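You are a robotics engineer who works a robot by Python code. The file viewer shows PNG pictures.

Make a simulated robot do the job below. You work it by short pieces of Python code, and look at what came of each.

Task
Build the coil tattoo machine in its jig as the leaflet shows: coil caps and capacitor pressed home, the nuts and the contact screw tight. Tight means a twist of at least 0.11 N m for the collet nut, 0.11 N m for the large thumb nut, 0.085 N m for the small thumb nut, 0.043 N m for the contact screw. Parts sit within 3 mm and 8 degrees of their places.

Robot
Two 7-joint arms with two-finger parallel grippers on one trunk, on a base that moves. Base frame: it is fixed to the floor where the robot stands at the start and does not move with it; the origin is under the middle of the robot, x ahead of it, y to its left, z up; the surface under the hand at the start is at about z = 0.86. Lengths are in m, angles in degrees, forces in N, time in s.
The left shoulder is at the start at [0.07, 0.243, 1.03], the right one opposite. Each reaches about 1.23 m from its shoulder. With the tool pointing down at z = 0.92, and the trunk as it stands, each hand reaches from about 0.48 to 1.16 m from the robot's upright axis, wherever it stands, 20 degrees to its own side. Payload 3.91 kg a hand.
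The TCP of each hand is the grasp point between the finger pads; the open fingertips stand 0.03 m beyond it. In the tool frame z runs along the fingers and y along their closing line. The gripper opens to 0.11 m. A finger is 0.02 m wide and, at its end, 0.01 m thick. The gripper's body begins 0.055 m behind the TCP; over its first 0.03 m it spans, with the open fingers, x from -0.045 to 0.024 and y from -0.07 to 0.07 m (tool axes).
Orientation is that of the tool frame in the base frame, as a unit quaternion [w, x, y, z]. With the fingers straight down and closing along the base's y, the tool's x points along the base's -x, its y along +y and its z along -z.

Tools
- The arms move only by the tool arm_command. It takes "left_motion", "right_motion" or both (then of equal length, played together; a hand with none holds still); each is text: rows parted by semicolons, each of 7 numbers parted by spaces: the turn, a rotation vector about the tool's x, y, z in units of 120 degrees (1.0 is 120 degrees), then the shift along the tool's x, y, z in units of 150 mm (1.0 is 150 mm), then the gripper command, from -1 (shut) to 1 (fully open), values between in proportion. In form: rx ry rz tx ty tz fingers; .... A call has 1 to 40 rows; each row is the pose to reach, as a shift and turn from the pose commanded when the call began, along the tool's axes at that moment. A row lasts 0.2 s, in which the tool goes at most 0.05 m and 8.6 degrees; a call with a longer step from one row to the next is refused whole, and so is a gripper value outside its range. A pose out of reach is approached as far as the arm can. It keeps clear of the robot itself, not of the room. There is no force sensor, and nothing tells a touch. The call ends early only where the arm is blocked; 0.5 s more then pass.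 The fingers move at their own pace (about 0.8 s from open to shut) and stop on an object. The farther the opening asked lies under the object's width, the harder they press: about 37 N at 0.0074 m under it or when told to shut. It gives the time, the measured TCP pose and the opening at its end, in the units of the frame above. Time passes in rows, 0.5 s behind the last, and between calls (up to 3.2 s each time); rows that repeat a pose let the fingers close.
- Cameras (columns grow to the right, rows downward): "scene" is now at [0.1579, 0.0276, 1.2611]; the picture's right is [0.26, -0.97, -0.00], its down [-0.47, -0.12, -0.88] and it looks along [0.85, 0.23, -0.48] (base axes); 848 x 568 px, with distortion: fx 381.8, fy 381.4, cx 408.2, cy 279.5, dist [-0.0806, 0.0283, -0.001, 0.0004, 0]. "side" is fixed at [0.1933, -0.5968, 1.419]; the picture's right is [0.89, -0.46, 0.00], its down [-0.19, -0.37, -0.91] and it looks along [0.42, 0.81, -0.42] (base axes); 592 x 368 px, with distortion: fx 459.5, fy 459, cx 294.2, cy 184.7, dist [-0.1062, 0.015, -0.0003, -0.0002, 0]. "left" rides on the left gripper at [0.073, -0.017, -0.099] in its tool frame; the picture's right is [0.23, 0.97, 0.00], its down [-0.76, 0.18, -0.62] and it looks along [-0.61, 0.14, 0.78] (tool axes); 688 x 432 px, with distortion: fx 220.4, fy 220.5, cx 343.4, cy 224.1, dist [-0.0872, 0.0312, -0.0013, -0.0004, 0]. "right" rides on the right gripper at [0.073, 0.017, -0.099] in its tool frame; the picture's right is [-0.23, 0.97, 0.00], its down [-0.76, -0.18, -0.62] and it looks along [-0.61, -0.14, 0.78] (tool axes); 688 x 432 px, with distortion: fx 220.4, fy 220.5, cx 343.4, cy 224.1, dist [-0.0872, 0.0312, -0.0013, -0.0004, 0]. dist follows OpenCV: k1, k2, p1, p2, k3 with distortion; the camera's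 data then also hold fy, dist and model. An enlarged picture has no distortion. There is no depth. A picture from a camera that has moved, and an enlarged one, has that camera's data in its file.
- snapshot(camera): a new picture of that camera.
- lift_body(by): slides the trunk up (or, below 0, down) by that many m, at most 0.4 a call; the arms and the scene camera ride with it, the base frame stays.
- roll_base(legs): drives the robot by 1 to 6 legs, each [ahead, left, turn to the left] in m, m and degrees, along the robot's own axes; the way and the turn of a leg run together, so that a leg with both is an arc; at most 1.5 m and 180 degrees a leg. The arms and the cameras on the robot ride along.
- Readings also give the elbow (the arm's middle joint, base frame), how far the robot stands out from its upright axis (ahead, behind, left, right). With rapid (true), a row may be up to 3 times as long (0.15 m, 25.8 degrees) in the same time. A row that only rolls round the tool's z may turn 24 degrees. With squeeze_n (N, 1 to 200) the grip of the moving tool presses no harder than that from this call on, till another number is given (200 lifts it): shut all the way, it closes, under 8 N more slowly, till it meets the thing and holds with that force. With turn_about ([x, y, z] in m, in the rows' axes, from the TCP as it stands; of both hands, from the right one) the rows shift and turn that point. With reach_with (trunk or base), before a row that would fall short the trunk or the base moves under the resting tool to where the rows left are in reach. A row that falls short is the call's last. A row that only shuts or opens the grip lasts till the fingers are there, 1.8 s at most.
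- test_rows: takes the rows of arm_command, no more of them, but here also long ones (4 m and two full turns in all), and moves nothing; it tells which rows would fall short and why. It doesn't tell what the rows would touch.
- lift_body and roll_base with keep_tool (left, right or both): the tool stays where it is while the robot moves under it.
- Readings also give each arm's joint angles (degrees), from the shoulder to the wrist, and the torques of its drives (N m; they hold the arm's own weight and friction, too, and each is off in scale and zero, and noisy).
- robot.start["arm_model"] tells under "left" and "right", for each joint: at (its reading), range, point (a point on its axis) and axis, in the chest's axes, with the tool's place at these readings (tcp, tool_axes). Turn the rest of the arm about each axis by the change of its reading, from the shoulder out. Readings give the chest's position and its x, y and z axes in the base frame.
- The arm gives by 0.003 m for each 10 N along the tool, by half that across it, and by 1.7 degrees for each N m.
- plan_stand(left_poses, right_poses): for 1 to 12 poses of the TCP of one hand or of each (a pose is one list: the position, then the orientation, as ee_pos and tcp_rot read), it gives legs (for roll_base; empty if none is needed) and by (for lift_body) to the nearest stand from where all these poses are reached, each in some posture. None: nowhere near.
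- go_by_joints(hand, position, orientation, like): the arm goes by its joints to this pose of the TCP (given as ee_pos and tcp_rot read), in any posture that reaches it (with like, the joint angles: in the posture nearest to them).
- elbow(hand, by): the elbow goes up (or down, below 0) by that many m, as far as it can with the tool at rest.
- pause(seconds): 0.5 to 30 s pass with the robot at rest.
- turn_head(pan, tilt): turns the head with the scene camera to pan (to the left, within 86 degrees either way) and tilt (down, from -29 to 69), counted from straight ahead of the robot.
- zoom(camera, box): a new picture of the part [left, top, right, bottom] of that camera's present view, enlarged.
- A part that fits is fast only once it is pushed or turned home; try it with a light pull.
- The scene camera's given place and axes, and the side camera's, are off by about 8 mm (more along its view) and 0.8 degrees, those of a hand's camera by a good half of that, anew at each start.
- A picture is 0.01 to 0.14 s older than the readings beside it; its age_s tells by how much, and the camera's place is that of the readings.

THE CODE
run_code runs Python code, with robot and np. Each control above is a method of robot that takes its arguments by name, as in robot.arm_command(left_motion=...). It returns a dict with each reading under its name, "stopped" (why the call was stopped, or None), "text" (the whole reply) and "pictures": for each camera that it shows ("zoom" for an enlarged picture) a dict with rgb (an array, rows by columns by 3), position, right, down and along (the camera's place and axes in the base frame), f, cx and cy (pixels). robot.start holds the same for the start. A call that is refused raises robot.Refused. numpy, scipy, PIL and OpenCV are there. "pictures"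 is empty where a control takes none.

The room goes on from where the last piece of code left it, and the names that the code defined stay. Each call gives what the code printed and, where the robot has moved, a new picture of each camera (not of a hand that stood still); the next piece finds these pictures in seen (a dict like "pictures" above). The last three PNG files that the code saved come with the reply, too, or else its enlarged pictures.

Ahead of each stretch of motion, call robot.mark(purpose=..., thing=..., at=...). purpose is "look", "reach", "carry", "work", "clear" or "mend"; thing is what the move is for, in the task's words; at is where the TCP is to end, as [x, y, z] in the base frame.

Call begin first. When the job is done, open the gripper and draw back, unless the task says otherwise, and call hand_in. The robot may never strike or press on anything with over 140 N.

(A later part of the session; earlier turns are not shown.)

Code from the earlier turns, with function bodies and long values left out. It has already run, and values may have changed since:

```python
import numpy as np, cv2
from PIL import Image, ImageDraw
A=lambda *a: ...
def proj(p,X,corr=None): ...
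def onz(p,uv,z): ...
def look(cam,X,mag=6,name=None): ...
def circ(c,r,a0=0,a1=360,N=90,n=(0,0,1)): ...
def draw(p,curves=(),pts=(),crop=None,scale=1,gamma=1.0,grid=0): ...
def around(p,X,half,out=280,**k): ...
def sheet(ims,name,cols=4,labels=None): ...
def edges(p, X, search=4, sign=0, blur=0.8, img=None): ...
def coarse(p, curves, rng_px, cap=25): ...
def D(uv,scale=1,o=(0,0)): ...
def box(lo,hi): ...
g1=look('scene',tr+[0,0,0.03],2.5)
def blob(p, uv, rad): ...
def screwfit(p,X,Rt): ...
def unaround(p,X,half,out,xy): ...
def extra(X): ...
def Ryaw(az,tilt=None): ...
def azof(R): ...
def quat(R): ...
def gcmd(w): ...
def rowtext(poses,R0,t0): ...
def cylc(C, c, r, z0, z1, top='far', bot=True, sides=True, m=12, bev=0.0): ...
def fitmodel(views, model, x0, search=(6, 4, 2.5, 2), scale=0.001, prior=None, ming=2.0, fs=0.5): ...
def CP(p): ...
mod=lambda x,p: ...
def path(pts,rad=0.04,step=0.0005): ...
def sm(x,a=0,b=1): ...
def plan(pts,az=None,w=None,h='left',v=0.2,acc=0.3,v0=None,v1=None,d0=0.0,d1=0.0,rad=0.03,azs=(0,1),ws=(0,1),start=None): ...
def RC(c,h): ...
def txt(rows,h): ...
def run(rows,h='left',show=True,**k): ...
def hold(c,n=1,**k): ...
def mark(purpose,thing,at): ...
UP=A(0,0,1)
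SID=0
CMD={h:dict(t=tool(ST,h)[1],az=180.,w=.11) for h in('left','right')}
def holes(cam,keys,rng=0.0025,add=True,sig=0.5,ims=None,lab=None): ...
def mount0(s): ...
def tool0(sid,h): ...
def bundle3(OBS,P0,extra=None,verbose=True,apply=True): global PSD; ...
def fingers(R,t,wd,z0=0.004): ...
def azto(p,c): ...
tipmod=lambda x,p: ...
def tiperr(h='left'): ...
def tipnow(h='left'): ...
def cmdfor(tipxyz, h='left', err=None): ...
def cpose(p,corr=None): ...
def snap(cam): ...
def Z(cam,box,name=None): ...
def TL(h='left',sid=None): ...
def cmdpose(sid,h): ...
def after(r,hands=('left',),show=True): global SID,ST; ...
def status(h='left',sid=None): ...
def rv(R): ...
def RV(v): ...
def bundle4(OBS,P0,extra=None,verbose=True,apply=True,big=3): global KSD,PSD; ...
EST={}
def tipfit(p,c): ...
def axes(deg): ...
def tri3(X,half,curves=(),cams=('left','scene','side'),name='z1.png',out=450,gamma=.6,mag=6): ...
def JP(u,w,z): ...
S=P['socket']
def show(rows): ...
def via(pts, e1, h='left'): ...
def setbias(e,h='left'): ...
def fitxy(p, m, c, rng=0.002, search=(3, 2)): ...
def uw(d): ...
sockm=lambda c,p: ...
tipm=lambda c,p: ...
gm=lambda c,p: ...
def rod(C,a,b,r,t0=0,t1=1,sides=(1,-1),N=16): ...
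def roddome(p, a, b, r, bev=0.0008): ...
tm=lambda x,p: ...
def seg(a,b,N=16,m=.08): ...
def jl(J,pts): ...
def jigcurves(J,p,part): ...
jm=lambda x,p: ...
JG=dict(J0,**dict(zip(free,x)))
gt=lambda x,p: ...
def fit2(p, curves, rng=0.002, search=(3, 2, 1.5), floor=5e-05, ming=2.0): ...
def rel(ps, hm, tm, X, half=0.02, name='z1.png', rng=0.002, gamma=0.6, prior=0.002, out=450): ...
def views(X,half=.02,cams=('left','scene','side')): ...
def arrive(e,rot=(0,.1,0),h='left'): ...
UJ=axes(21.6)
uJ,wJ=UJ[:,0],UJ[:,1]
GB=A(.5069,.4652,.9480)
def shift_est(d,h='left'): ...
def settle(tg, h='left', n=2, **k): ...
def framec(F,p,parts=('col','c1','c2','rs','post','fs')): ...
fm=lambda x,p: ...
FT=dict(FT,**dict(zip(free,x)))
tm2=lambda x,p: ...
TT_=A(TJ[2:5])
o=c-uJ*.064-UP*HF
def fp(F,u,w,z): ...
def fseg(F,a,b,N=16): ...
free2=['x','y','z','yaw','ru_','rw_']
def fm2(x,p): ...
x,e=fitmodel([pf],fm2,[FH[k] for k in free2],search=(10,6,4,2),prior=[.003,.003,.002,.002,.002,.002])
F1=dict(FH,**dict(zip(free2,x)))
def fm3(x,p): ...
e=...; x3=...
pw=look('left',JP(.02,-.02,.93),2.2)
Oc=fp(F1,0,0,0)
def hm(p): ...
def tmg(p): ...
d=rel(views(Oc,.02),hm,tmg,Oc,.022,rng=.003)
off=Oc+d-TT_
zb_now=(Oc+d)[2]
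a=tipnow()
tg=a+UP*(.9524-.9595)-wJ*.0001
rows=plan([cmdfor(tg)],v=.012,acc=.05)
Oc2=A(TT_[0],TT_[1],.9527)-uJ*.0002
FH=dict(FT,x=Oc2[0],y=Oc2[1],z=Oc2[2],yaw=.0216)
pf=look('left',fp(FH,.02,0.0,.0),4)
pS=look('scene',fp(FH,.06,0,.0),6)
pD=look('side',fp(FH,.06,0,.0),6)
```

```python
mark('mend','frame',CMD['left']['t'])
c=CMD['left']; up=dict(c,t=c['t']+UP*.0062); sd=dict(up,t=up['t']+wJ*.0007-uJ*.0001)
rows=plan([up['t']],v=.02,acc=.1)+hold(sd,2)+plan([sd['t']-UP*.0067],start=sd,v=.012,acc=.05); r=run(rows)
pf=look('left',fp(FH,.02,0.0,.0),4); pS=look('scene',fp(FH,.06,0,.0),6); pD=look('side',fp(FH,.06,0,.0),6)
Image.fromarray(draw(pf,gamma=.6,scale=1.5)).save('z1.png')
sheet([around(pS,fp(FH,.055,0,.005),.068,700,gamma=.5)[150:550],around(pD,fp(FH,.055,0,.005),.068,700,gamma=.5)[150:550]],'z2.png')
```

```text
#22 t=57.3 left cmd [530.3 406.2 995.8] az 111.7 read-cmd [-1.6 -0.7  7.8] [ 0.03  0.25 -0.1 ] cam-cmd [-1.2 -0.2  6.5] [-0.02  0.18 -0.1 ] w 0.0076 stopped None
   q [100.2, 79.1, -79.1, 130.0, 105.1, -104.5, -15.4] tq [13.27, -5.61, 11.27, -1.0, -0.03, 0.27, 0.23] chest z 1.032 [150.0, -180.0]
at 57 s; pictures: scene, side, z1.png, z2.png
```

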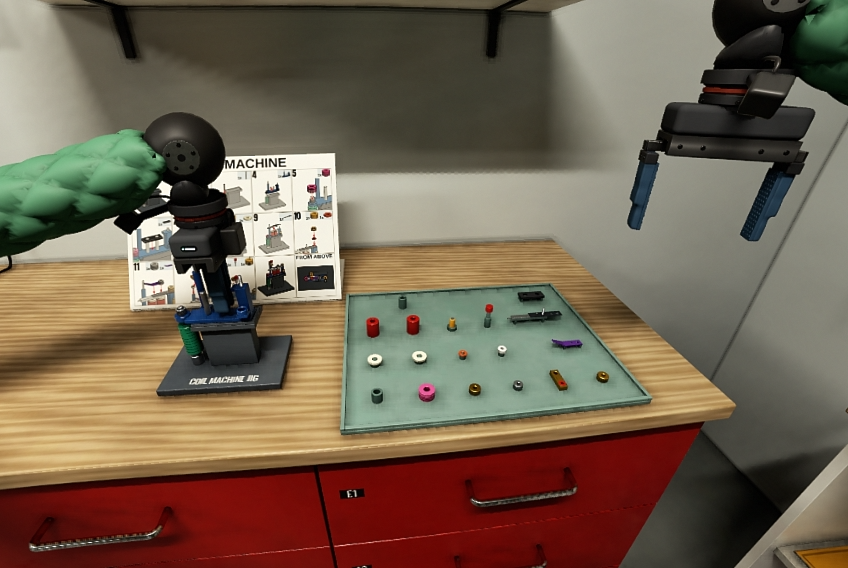

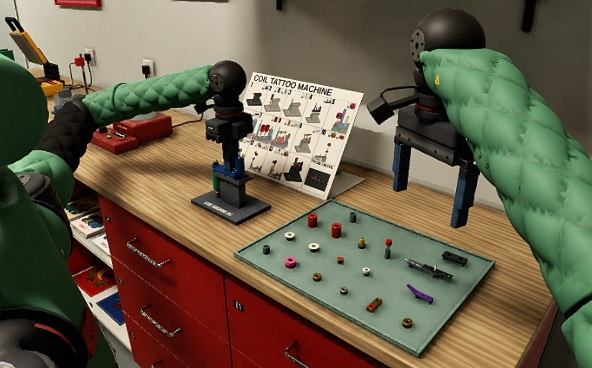

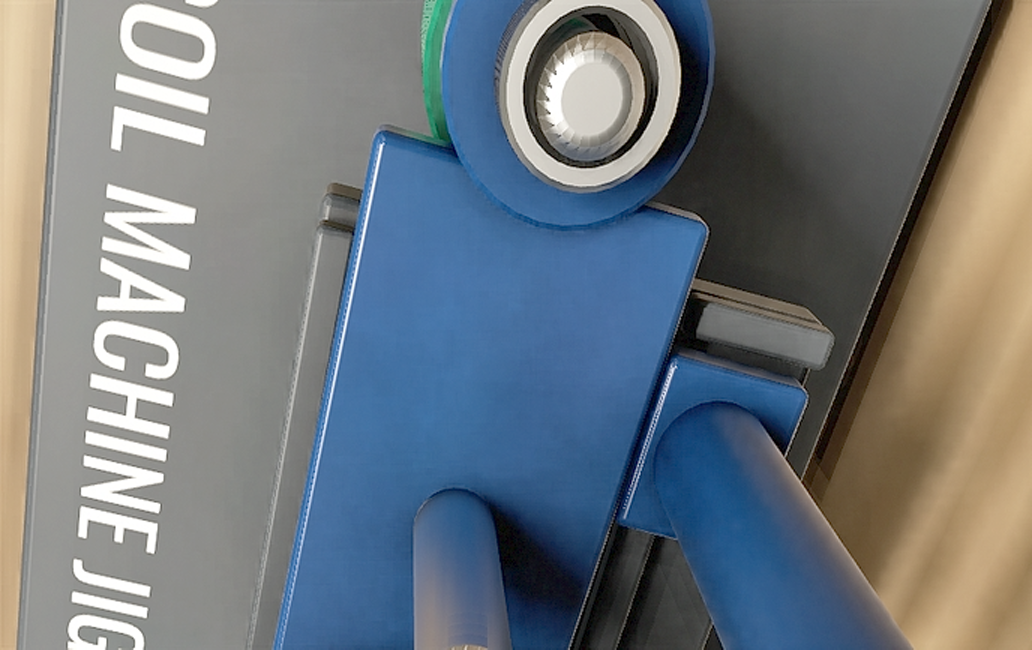

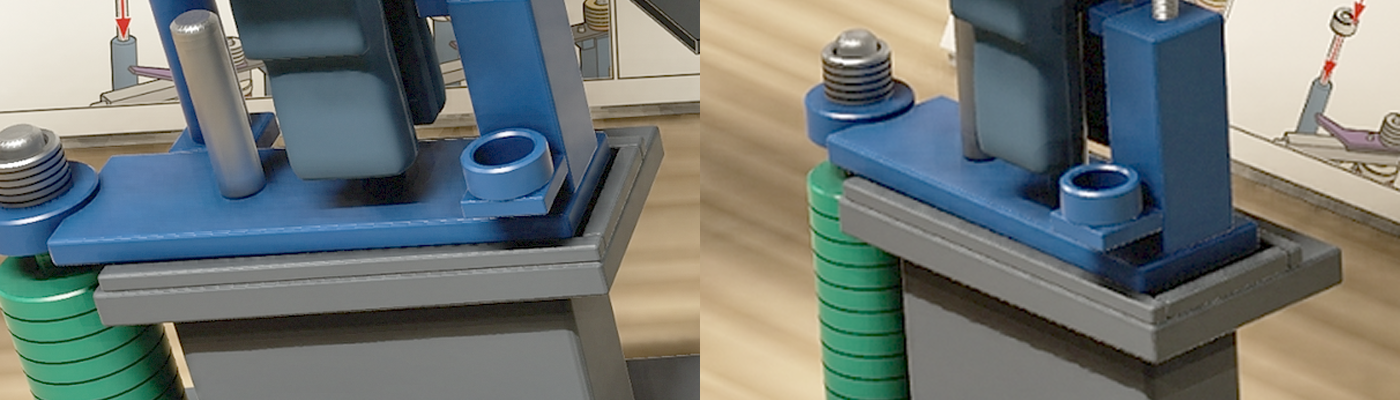

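```python
def ortho(p,z,ur,wr,res=5e-5,o=None,gamma=.5):
    o=Oc2 if o is None else o
    us=np.arange(ur[0],ur[1],res); ws=np.arange(wr[1],wr[0],-res); U_,W_=np.meshgrid(us,ws)
    X=A(o[0],o[1],z)+U_.reshape(-1,1)*uJ+W_.reshape(-1,1)*wJ; uv=proj(p,X).astype(np.float32)
    im=cv2.remap(p['rgb'],uv[:,0].reshape(U_.shape),uv[:,1].reshape(U_.shape),cv2.INTER_CUBIC); im=(255*(im/255.)**gamma).astype(np.uint8)
    for u in np.arange(np.ceil(ur[0]*1e3),ur[1]*1e3):
        k=int(round((u/1e3-ur[0])/res)); cv2.line(im,(k,0),(k,10 if u%5==0 else 5),(255,255,0),1)
        if u%5==0: cv2.putText(im,str(int(u)),(k-8,22),0,.4,(255,255,0),1)
    for w in np.arange(np.ceil(wr[0]*1e3),wr[1]*1e3):
        k=int(round((wr[1]-w/1e3)/res)); cv2.line(im,(0,k),(10 if w%5==0 else 5,k),(255,255,0),1)
        if w%5==0: cv2.putText(im,str(int(w)),(12,k+4),0,.4,(255,255,0),1)
    return im
pa=look('left',fp(FH,.035,0.0,.004),3.5); pb1=look('left',fp(FH,.03,-0.015,.004),6); pb2=look('left',fp(FH,.033,0.02,.004),6)
Image.fromarray(np.vstack([ortho(pb2,.9567,(.01,.075),(.008,.032)),ortho(pb1,.9567,(.01,.075),(-.024,-.008))])).save('z1.png')
Image.fromarray(np.hstack([ortho(pS,.9567,(.075,.11),(-.025,.025),res=7e-5),ortho(pD,.9567,(.075,.11),(-.025,.025),res=7e-5)])).save('z2.png')
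```

```text
at 57 s; pictures: z1.png, z2.png
```

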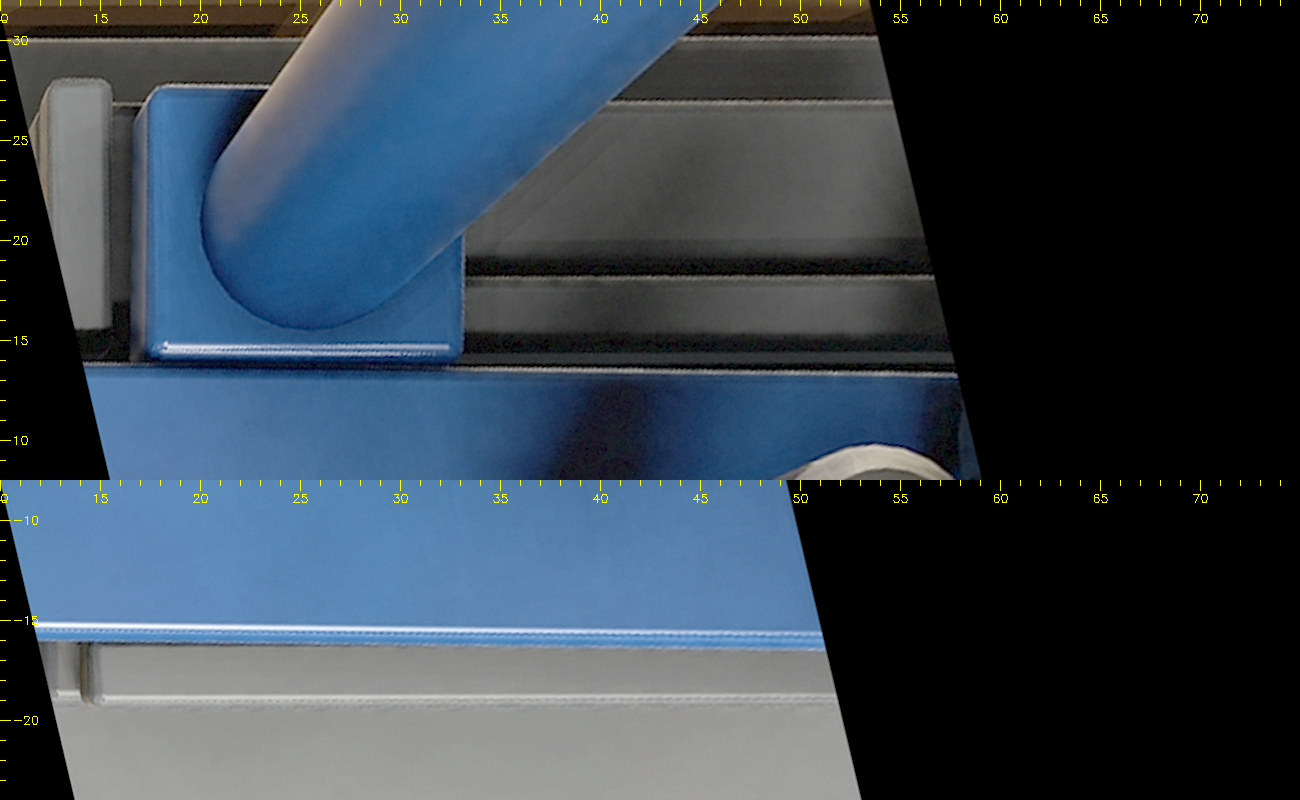

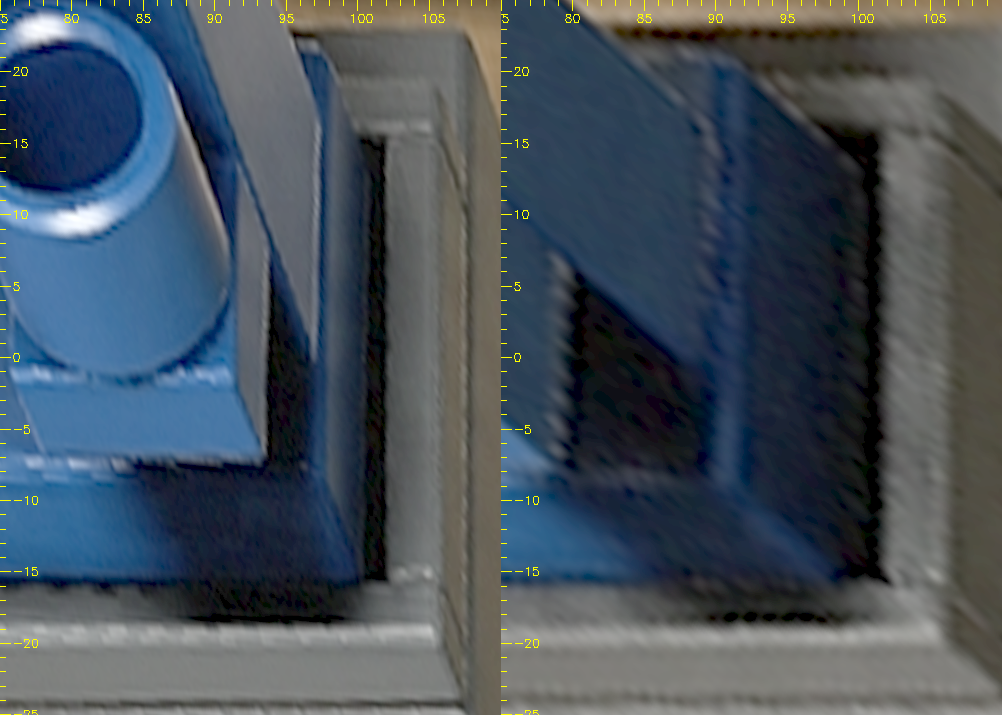

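```python
c=CMD['left']; up=dict(c,t=c['t']+UP*.0072); sd=dict(up,t=up['t']+wJ*.0019+uJ*.0002,az=c['az']+.65)
rows=plan([up['t']],v=.02,acc=.1)+hold(sd,2)+plan([sd['t']-UP*.0072],start=sd,v=.012,acc=.05); r=run(rows)
pf=look('left',fp(FH,.02,0.0,.0),4); pS=look('scene',fp(FH,.06,0,.0),6); pD=look('side',fp(FH,.06,0,.0),6)
Image.fromarray(draw(pf,gamma=.6,scale=1.5)).save('z1.png')
sheet([around(pS,fp(FH,.055,0,.005),.068,700,gamma=.5)[150:550],around(pD,fp(FH,.055,0,.005),.068,700,gamma=.5)[150:550]],'z2.png')
```

```text
#23 t=59.4 left cmd [532.1 406.8 995.8] az 112.4 read-cmd [-0.  -1.7  7.7] [-0.   -0.41  0.08] cam-cmd [-1.6 -1.7  6.2] [-0.02 -0.38  0.03] w 0.0076 stopped None
   q [100.0, 79.2, -78.8, 130.1, 104.6, -104.2, -14.7] tq [13.44, -4.62, 11.0, -0.86, 0.3, -0.77, 0.21] chest z 1.032 [150.0, -180.0]
at 59 s; pictures: scene, side, z1.png, z2.png
```

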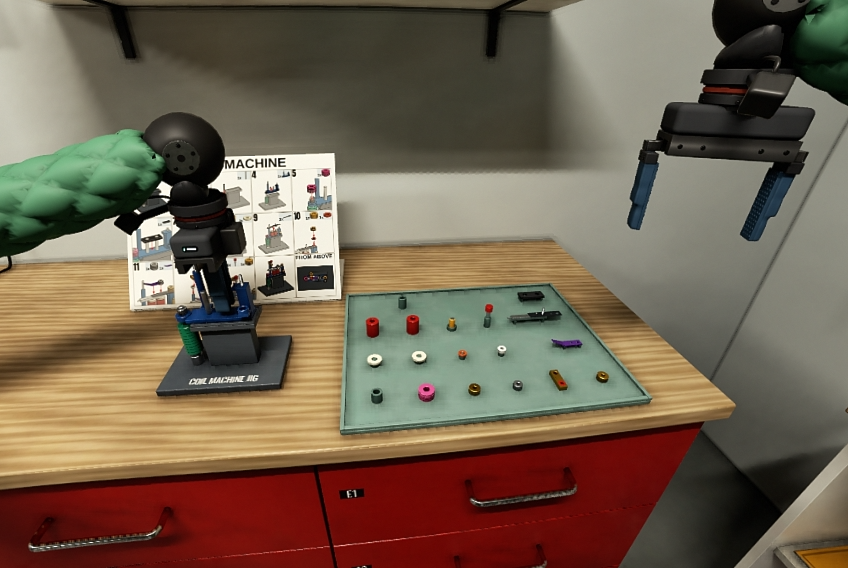

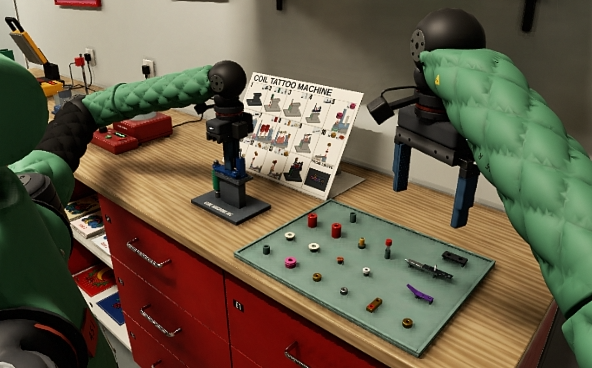

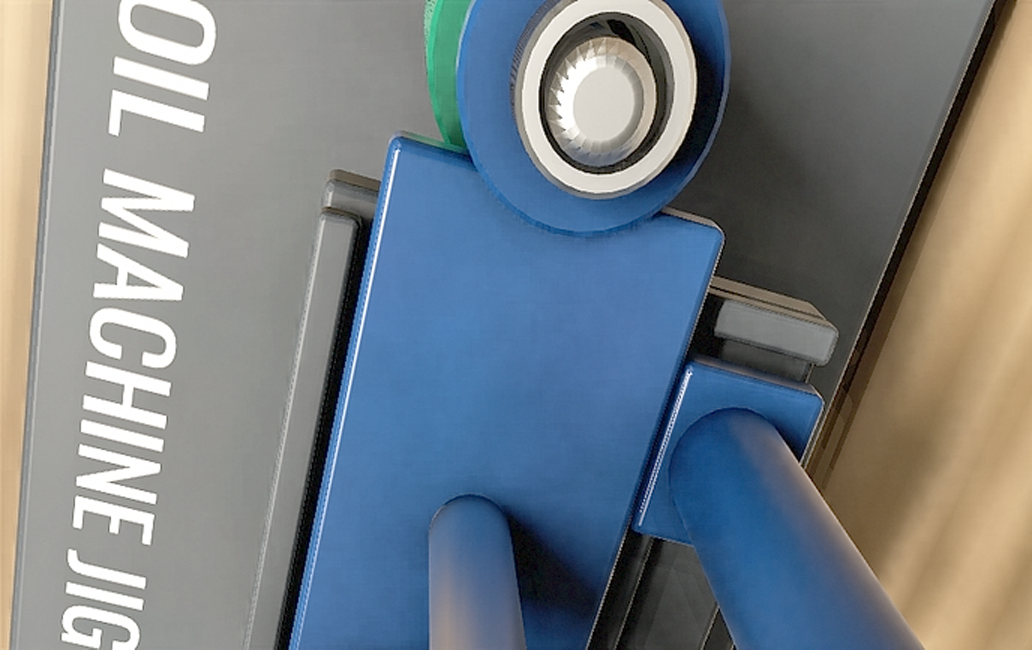

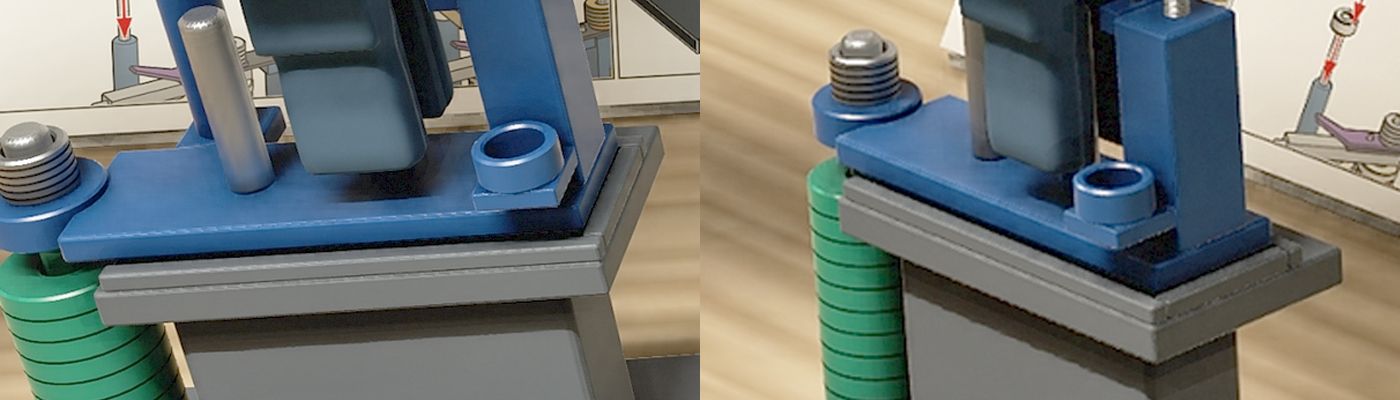

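```python
e0=EST[SID,'left']; shift_est(UP*.0055)
pb1=look('left',fp(FH,.03,-0.015,.004),5); pb2=look('left',fp(FH,.033,0.02,.004),5)
Image.fromarray(np.vstack([ortho(pb2,.9567,(.01,.06),(.008,.032)),ortho(pb1,.9567,(.01,.06),(-.024,-.008))])).save('z1.png')
Image.fromarray(np.hstack([ortho(pS,.9567,(.075,.11),(-.025,.025),res=7e-5),ortho(pD,.9567,(.075,.11),(-.025,.025),res=7e-5)])).save('z2.png')
EST[SID,'left']=e0
```

```text
at 59 s; pictures: z1.png, z2.png
```

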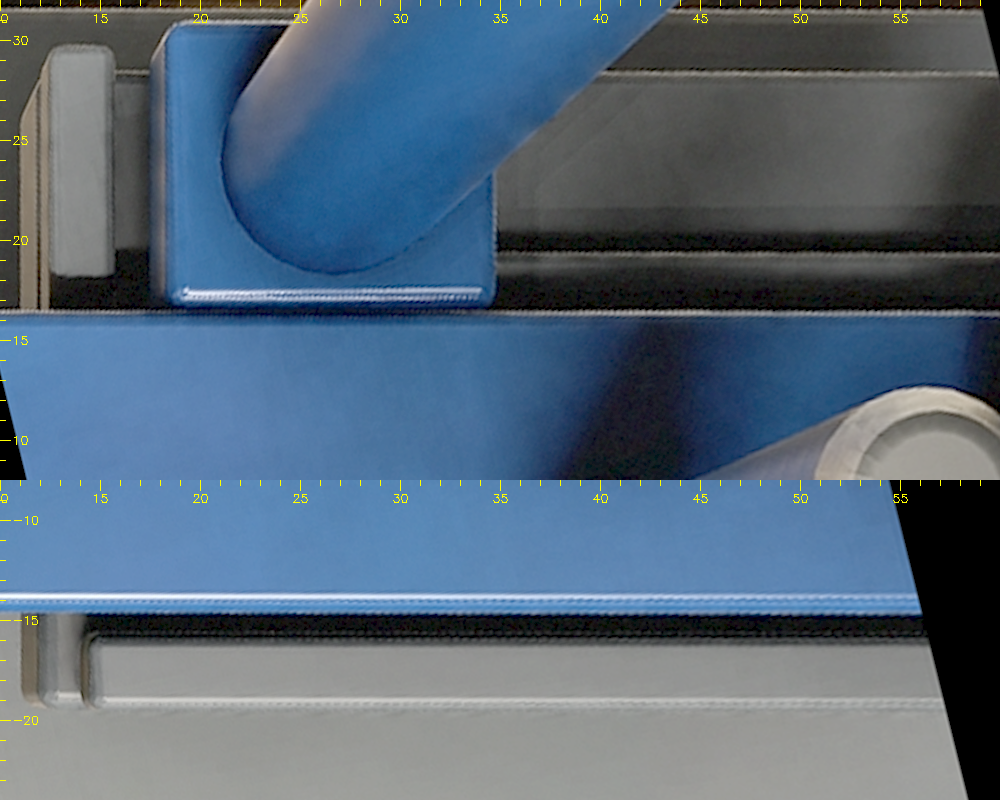

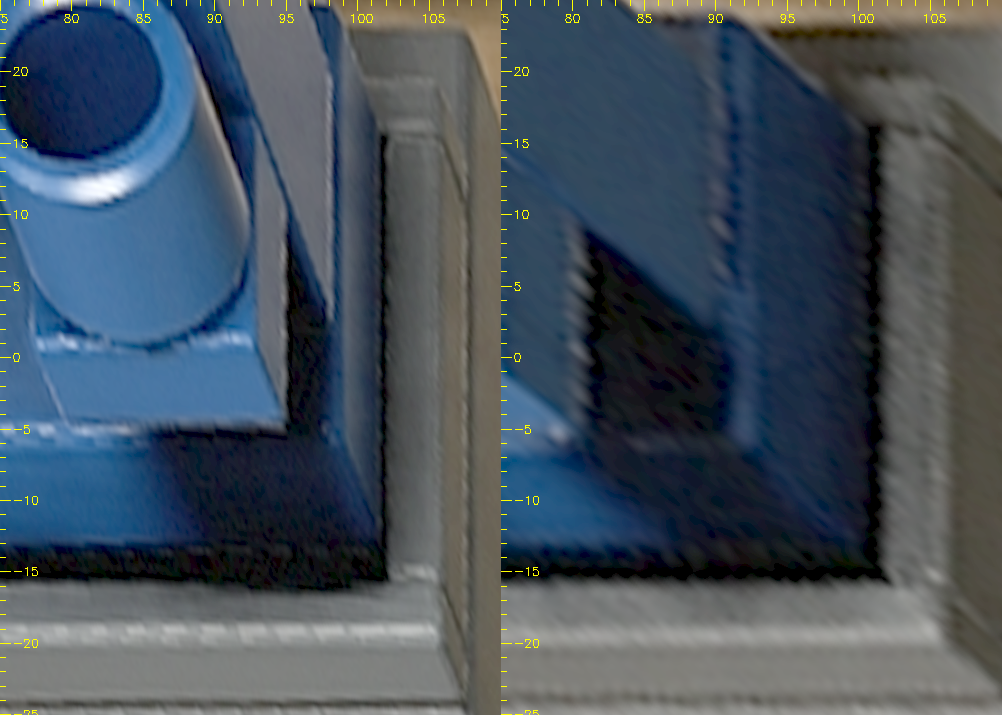

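```python
c=CMD['left']; up=dict(c,t=c['t']+UP*.0062); sd=dict(up,t=up['t']-uJ*.0010)
rows=plan([up['t']],v=.02,acc=.1)+hold(sd,2)+plan([sd['t']-UP*.0060],start=sd,v=.012,acc=.05); r=run(rows)
pf=look('left',fp(FH,.02,0.0,.0),4); pS=look('scene',fp(FH,.06,0,.0),6); pD=look('side',fp(FH,.06,0,.0),6)
Image.fromarray(draw(pf,gamma=.6,scale=1.5)).save('z1.png')
sheet([around(pS,fp(FH,.055,0,.005),.068,700,gamma=.5)[150:550],around(pD,fp(FH,.055,0,.005),.068,700,gamma=.5)[150:550]],'z2.png')
```

```text
#24 t=61.5 left cmd [531.8 407.7 996. ] az 112.4 read-cmd [-1.1 -1.5  7.3] [ 0.51 -0.06 -0.02] cam-cmd [-1.4 -0.5  5.7] [ 0.42 -0.07 -0.01] w 0.0076 stopped None
   q [99.7, 79.2, -78.7, 130.1, 104.5, -104.7, -14.7] tq [14.83, -3.34, 12.99, -2.47, -0.17, -0.22, 0.14] chest z 1.0319 [150.0, -180.0]
at 62 s; pictures: scene, side, z1.png, z2.png
```

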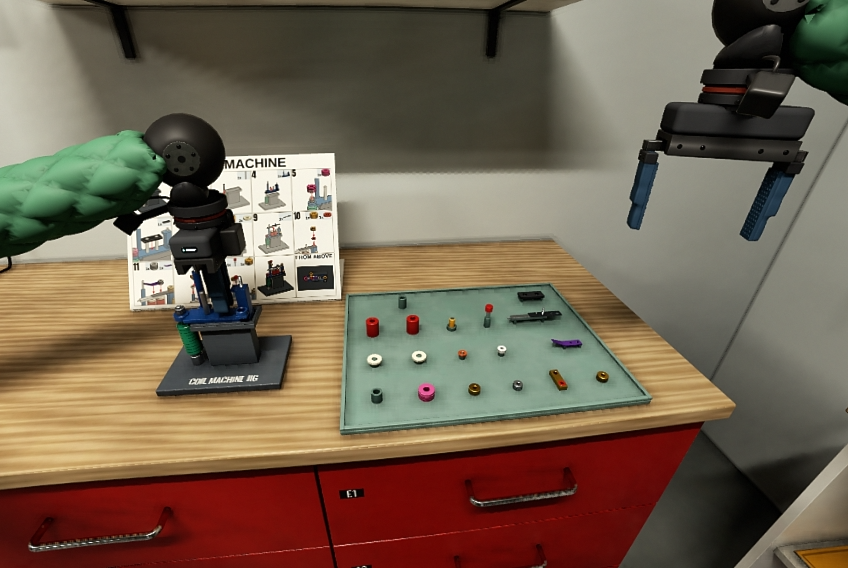

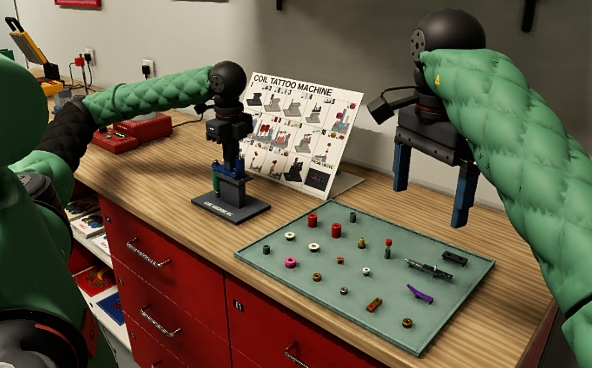

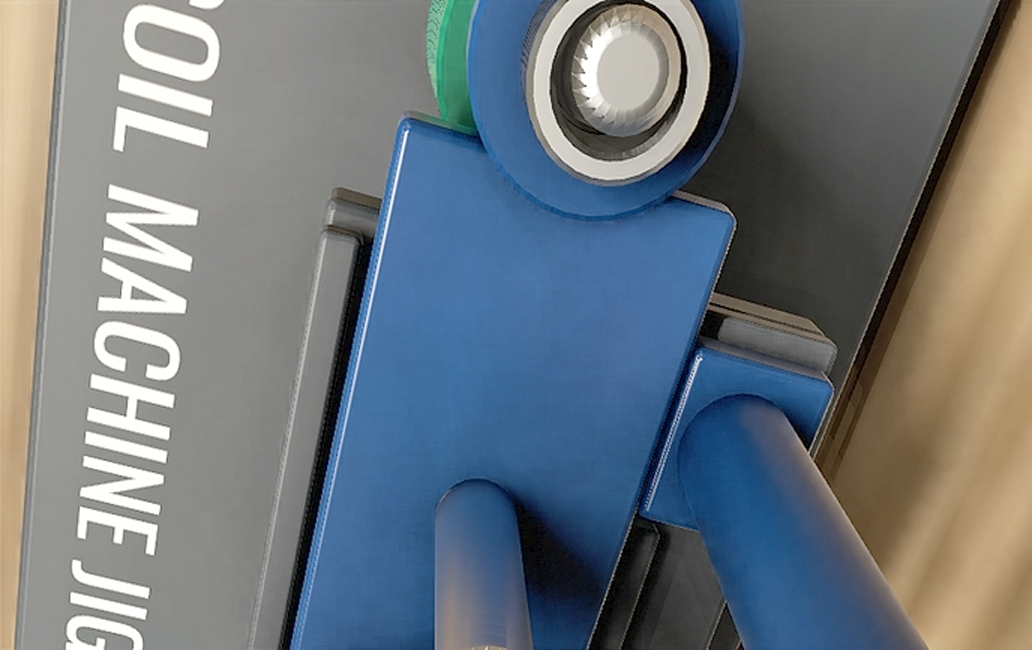

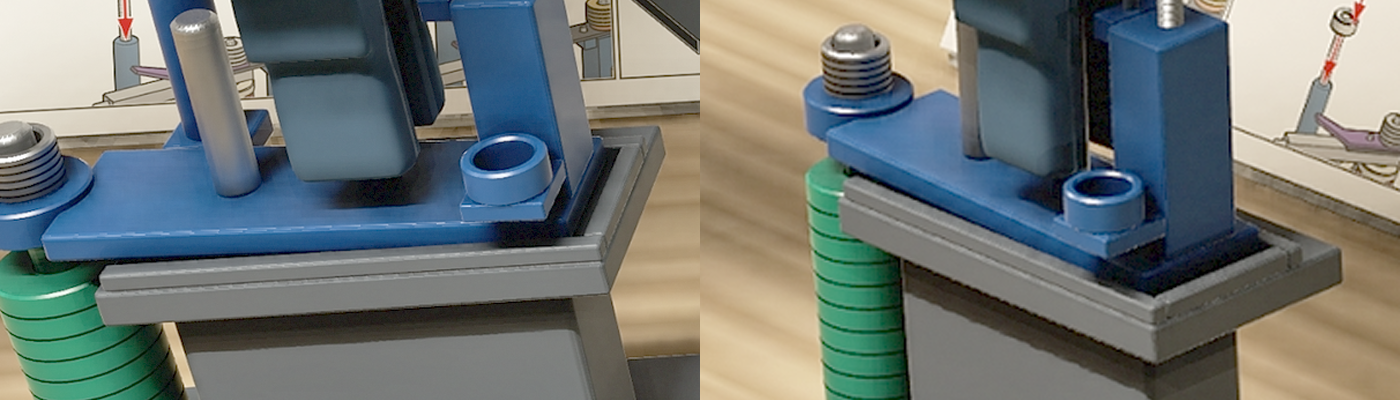

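```python
c=CMD['left']; t=c['t']
rows=plan([t+UP*.0028,t+UP*.0028+uJ*.0017],v=.006,acc=.05,rad=.001); rows+=hold(rows[-1],1); rows+=plan([t+uJ*.0013],start=rows[-1],v=.008,acc=.05); r=run(rows)
pf=look('left',fp(FH,.02,0.0,.0),4); pS=look('scene',fp(FH,.06,0,.0),6); pD=look('side',fp(FH,.06,0,.0),6)
Image.fromarray(draw(pf,gamma=.6,scale=1.5)).save('z1.png')
sheet([around(pS,fp(FH,.055,0,.005),.068,700,gamma=.5)[150:550],around(pD,fp(FH,.055,0,.005),.068,700,gamma=.5)[150:550]],'z2.png')
```

```text
#25 t=63.7 left cmd [532.2 406.5 996. ] az 112.4 read-cmd [-0.8 -0.8  5.4] [ 0.48  0.09 -0.02] cam-cmd [-1.3 -1.6  3.2] [ 0.34 -0.02  0.16] w 0.0076 stopped None
   q [99.5, 78.9, -78.7, 130.0, 104.4, -104.6, -14.5] tq [14.48, -4.49, 12.42, -2.07, -0.19, -0.06, 0.11] chest z 1.0319 [150.0, -180.0]
at 64 s; pictures: scene, side, z1.png, z2.png
```

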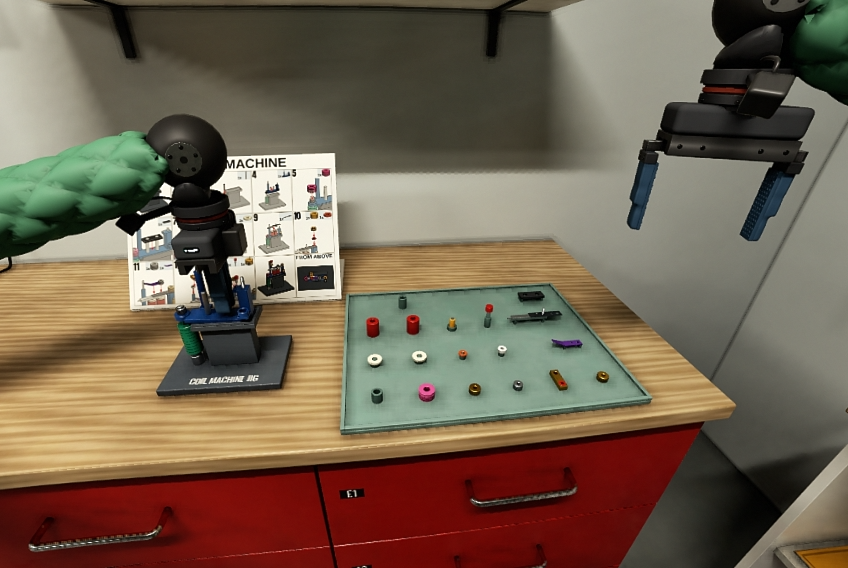

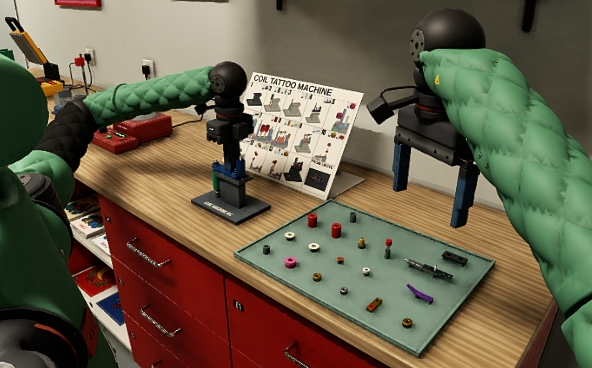

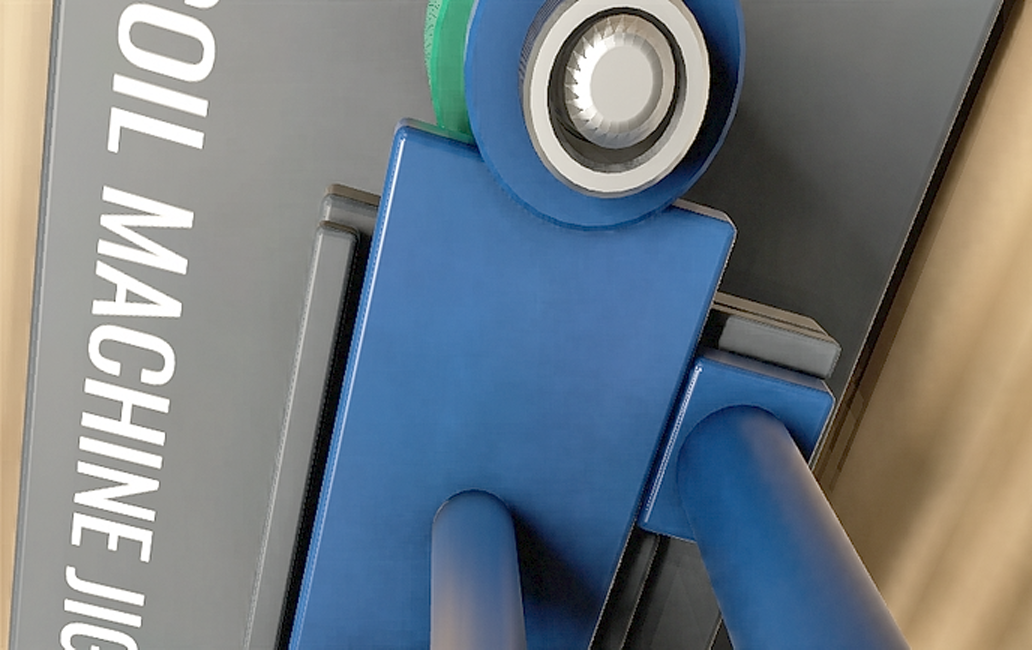

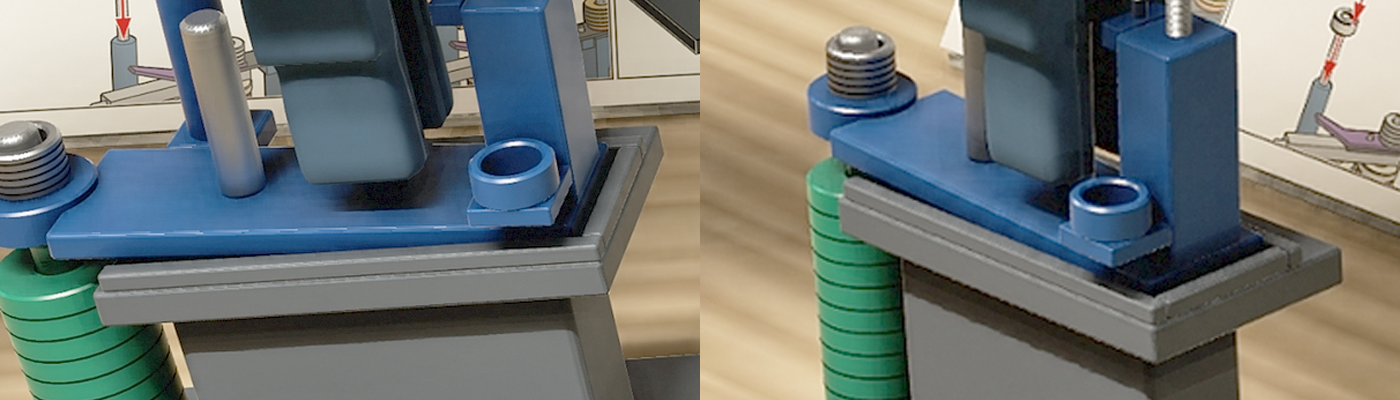

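```python
c=CMD['left']; t=c['t']
rows=plan([t+UP*.0018,t+UP*.0018+uJ*.0014-wJ*.0002],v=.006,acc=.05,rad=.001); rows+=hold(rows[-1],1); rows+=plan([t+uJ*.0009-wJ*.0002],start=rows[-1],v=.008,acc=.05); r=run(rows)
pf=look('left',fp(FH,.02,0.0,.0),4); pS=look('scene',fp(FH,.06,0,.0),6); pD=look('side',fp(FH,.06,0,.0),6)
Image.fromarray(draw(pf,gamma=.6,scale=1.5)).save('z1.png')
sheet([around(pS,fp(FH,.055,0,.005),.068,700,gamma=.5)[150:550],around(pD,fp(FH,.055,0,.005),.068,700,gamma=.5)[150:550]],'z2.png')
```

```text
#26 t=65.3 left cmd [532.4 405.6 996. ] az 112.4 read-cmd [-0.2 -2.7  5. ] [-0.22 -0.13  0.08] cam-cmd [-0.2 -1.2  5.1] [-0.34 -0.18  0.02] w 0.0076 stopped None
   q [100.3, 79.1, -79.6, 130.1, 104.7, -103.8, -14.6] tq [15.86, -5.55, 13.41, -1.51, 0.02, 0.03, 0.17] chest z 1.033 [150.0, -180.0]
at 65 s; pictures: scene, side, z1.png, z2.png
```

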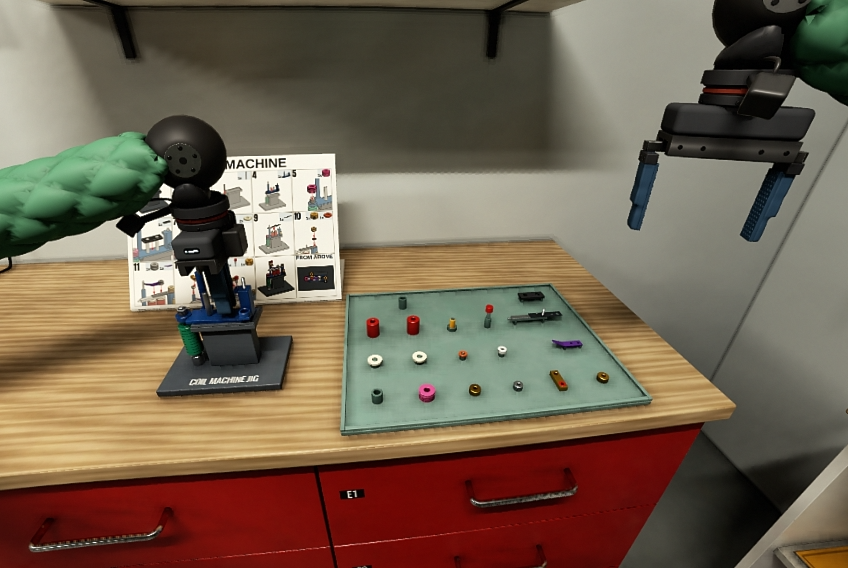

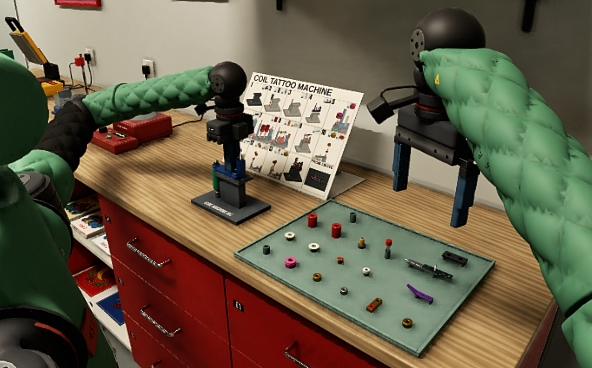

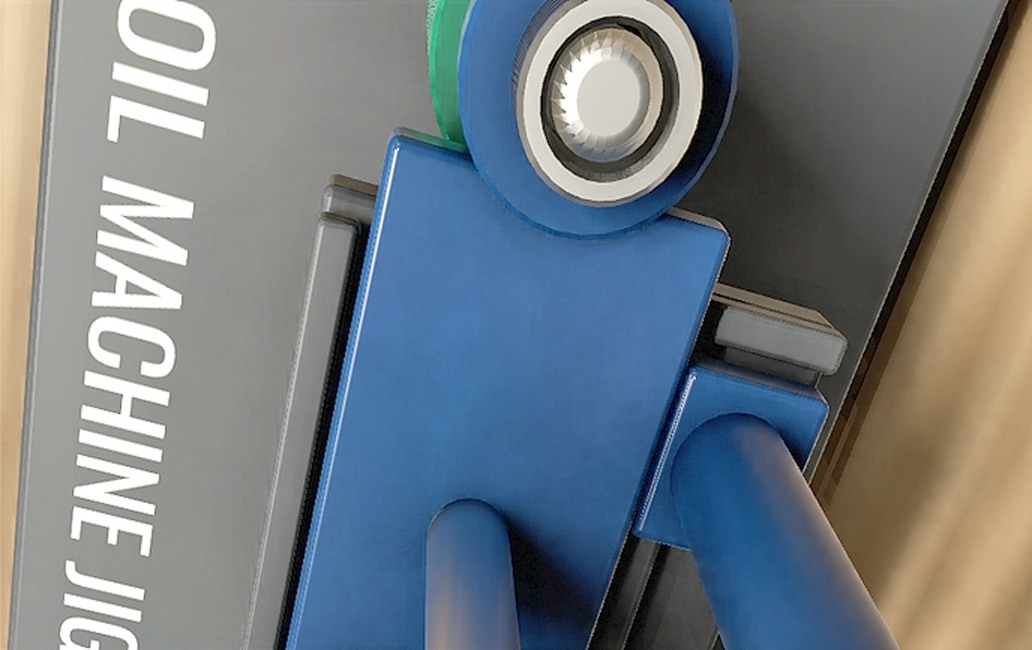

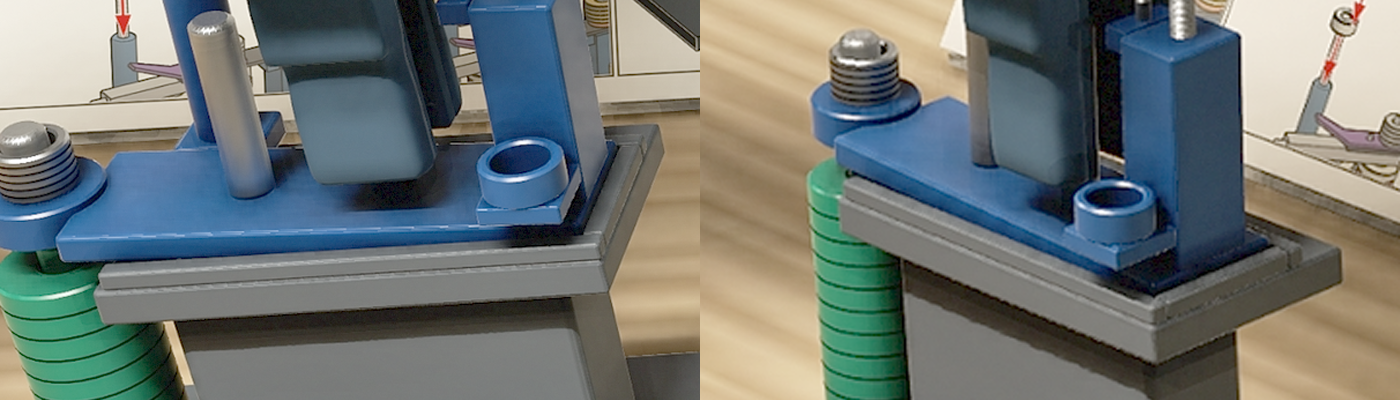

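```python
mark('clear','frame',CMD['left']['t'])
r=run(hold(CMD['left'],1,w=0.020),squeeze_n=15)
pf=look('left',fp(FH,.02,0.0,.0),4); pS=look('scene',fp(FH,.06,0,.0),6); pD=look('side',fp(FH,.06,0,.0),6)
Image.fromarray(draw(pf,gamma=.6,scale=1.5)).save('z1.png')
sheet([around(pS,fp(FH,.055,0,.005),.068,700,gamma=.5)[150:550],around(pD,fp(FH,.055,0,.005),.068,700,gamma=.5)[150:550]],'z2.png')
```

```text
#27 t=66.3 left cmd [532.4 405.6 996. ] az 112.4 read-cmd [ 0.1 -0.7  2.4] [0.06 0.1  0.08] cam-cmd [ 0.1 -2.2  1.6] [ 0.06  0.02 -0.08] w 0.0201 stopped None
   q [100.2, 79.0, -79.8, 130.1, 104.4, -104.0, -14.6] tq [17.91, -5.86, 14.9, -2.17, -0.14, -0.18, 0.21] chest z 1.0328 [150.0, -180.0]
at 66 s; pictures: scene, left, side, z1.png, z2.png
```

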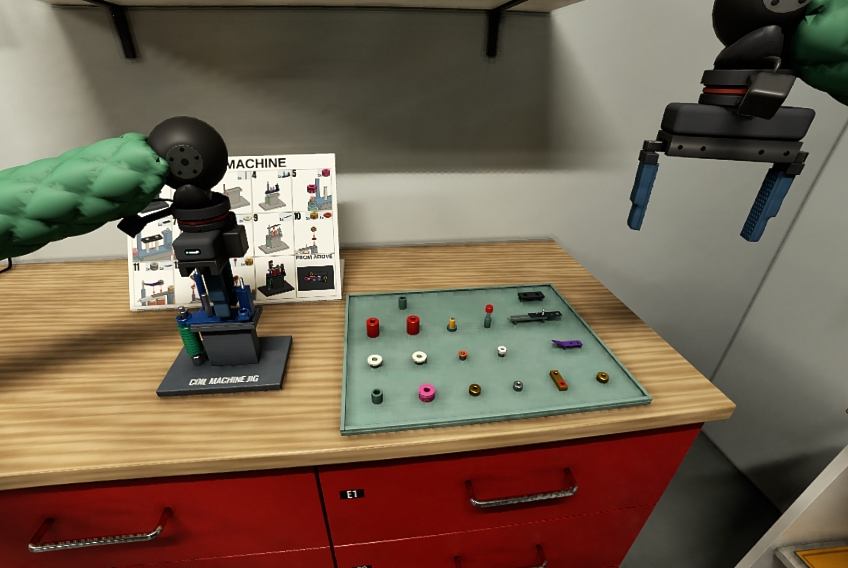

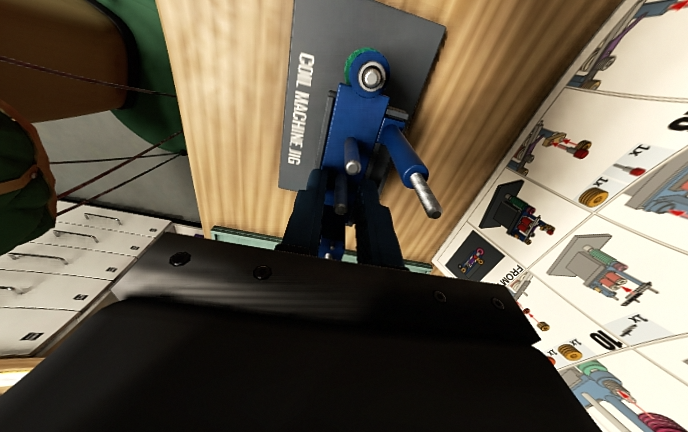

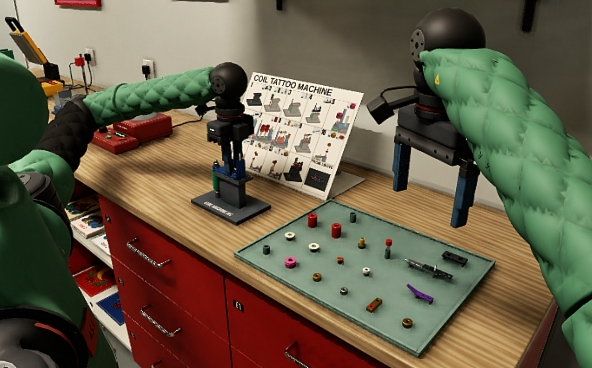

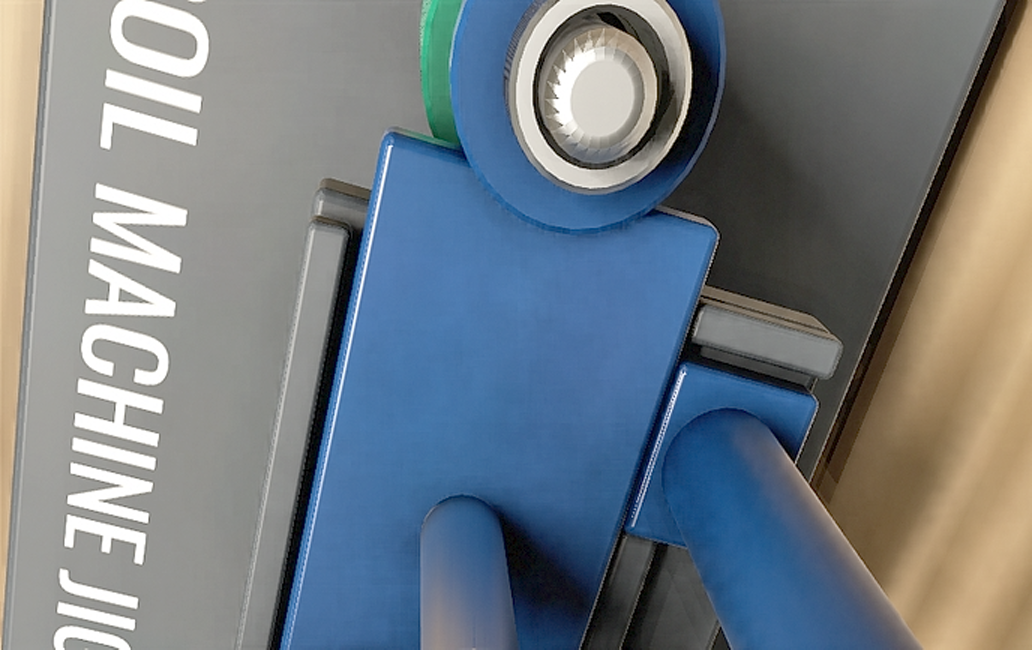

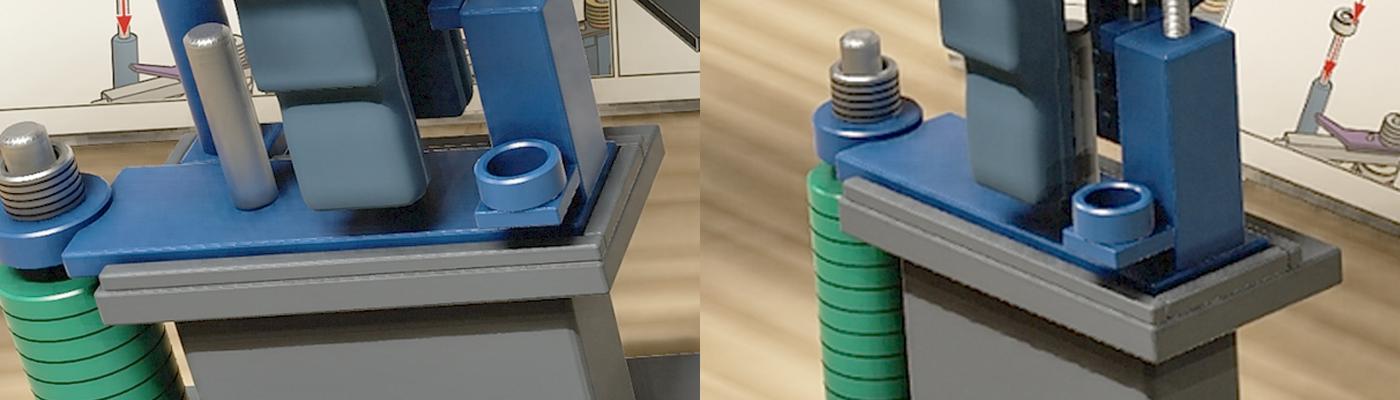

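```python
def rect(p,O,e1,e2,r1,r2,res=1e-4,gamma=.5):
    us=np.arange(r1[0],r1[1],res); ws=np.arange(r2[1],r2[0],-res); U_,W_=np.meshgrid(us,ws)
    X=A(O)+U_.reshape(-1,1)*A(e1)+W_.reshape(-1,1)*A(e2); uv=proj(p,X).astype(np.float32)
    im=cv2.remap(p['rgb'],uv[:,0].reshape(U_.shape),uv[:,1].reshape(U_.shape),cv2.INTER_CUBIC); im=(255*(im/255.)**gamma).astype(np.uint8)
    for u in np.arange(np.ceil(r1[0]*1e3),r1[1]*1e3):
        k=int(round((u/1e3-r1[0])/res)); cv2.line(im,(k,0),(k,10 if u%5==0 else 5),(255,255,0),1)
        if u%5==0: cv2.putText(im,str(int(u)),(k-8,22),0,.4,(255,255,0),1)
    for w in np.arange(np.ceil(r2[0]*1e3),r2[1]*1e3):
        k=int(round((r2[1]-w/1e3)/res)); cv2.line(im,(0,k),(10 if w%5==0 else 5,k),(255,255,0),1)
        if w%5==0: cv2.putText(im,str(int(w)),(12,k+4),0,.4,(255,255,0),1)
    return im
Rr,tr=TL('right',0); g1.update(sid=0)
pr=look('scene',tr+Rr@A(0,-.06,-.015),4.5); pr2=look('scene',tr+Rr@A(0,.06,-.015),4.5)
i1=rect(pr,tr+Rr@A(.0098,-.055,.03),-Rr[:,1],-Rr[:,2],(-.012,.03),(-.005,.095),1.2e-4)
i2=rect(pr2,tr+Rr@A(-.0098,.055,.03),Rr[:,1],-Rr[:,2],(-.012,.03),(-.005,.095),1.2e-4)
i3=rect(pr2,tr+Rr@A(0,.055+.015,.03),Rr[:,0],-Rr[:,2],(-.02,.03),(-.005,.095),1.2e-4)
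Image.fromarray(np.hstack([i1,i2,i3])).save('z1.png')
```

```text
at 66 s; pictures: z1.png
```

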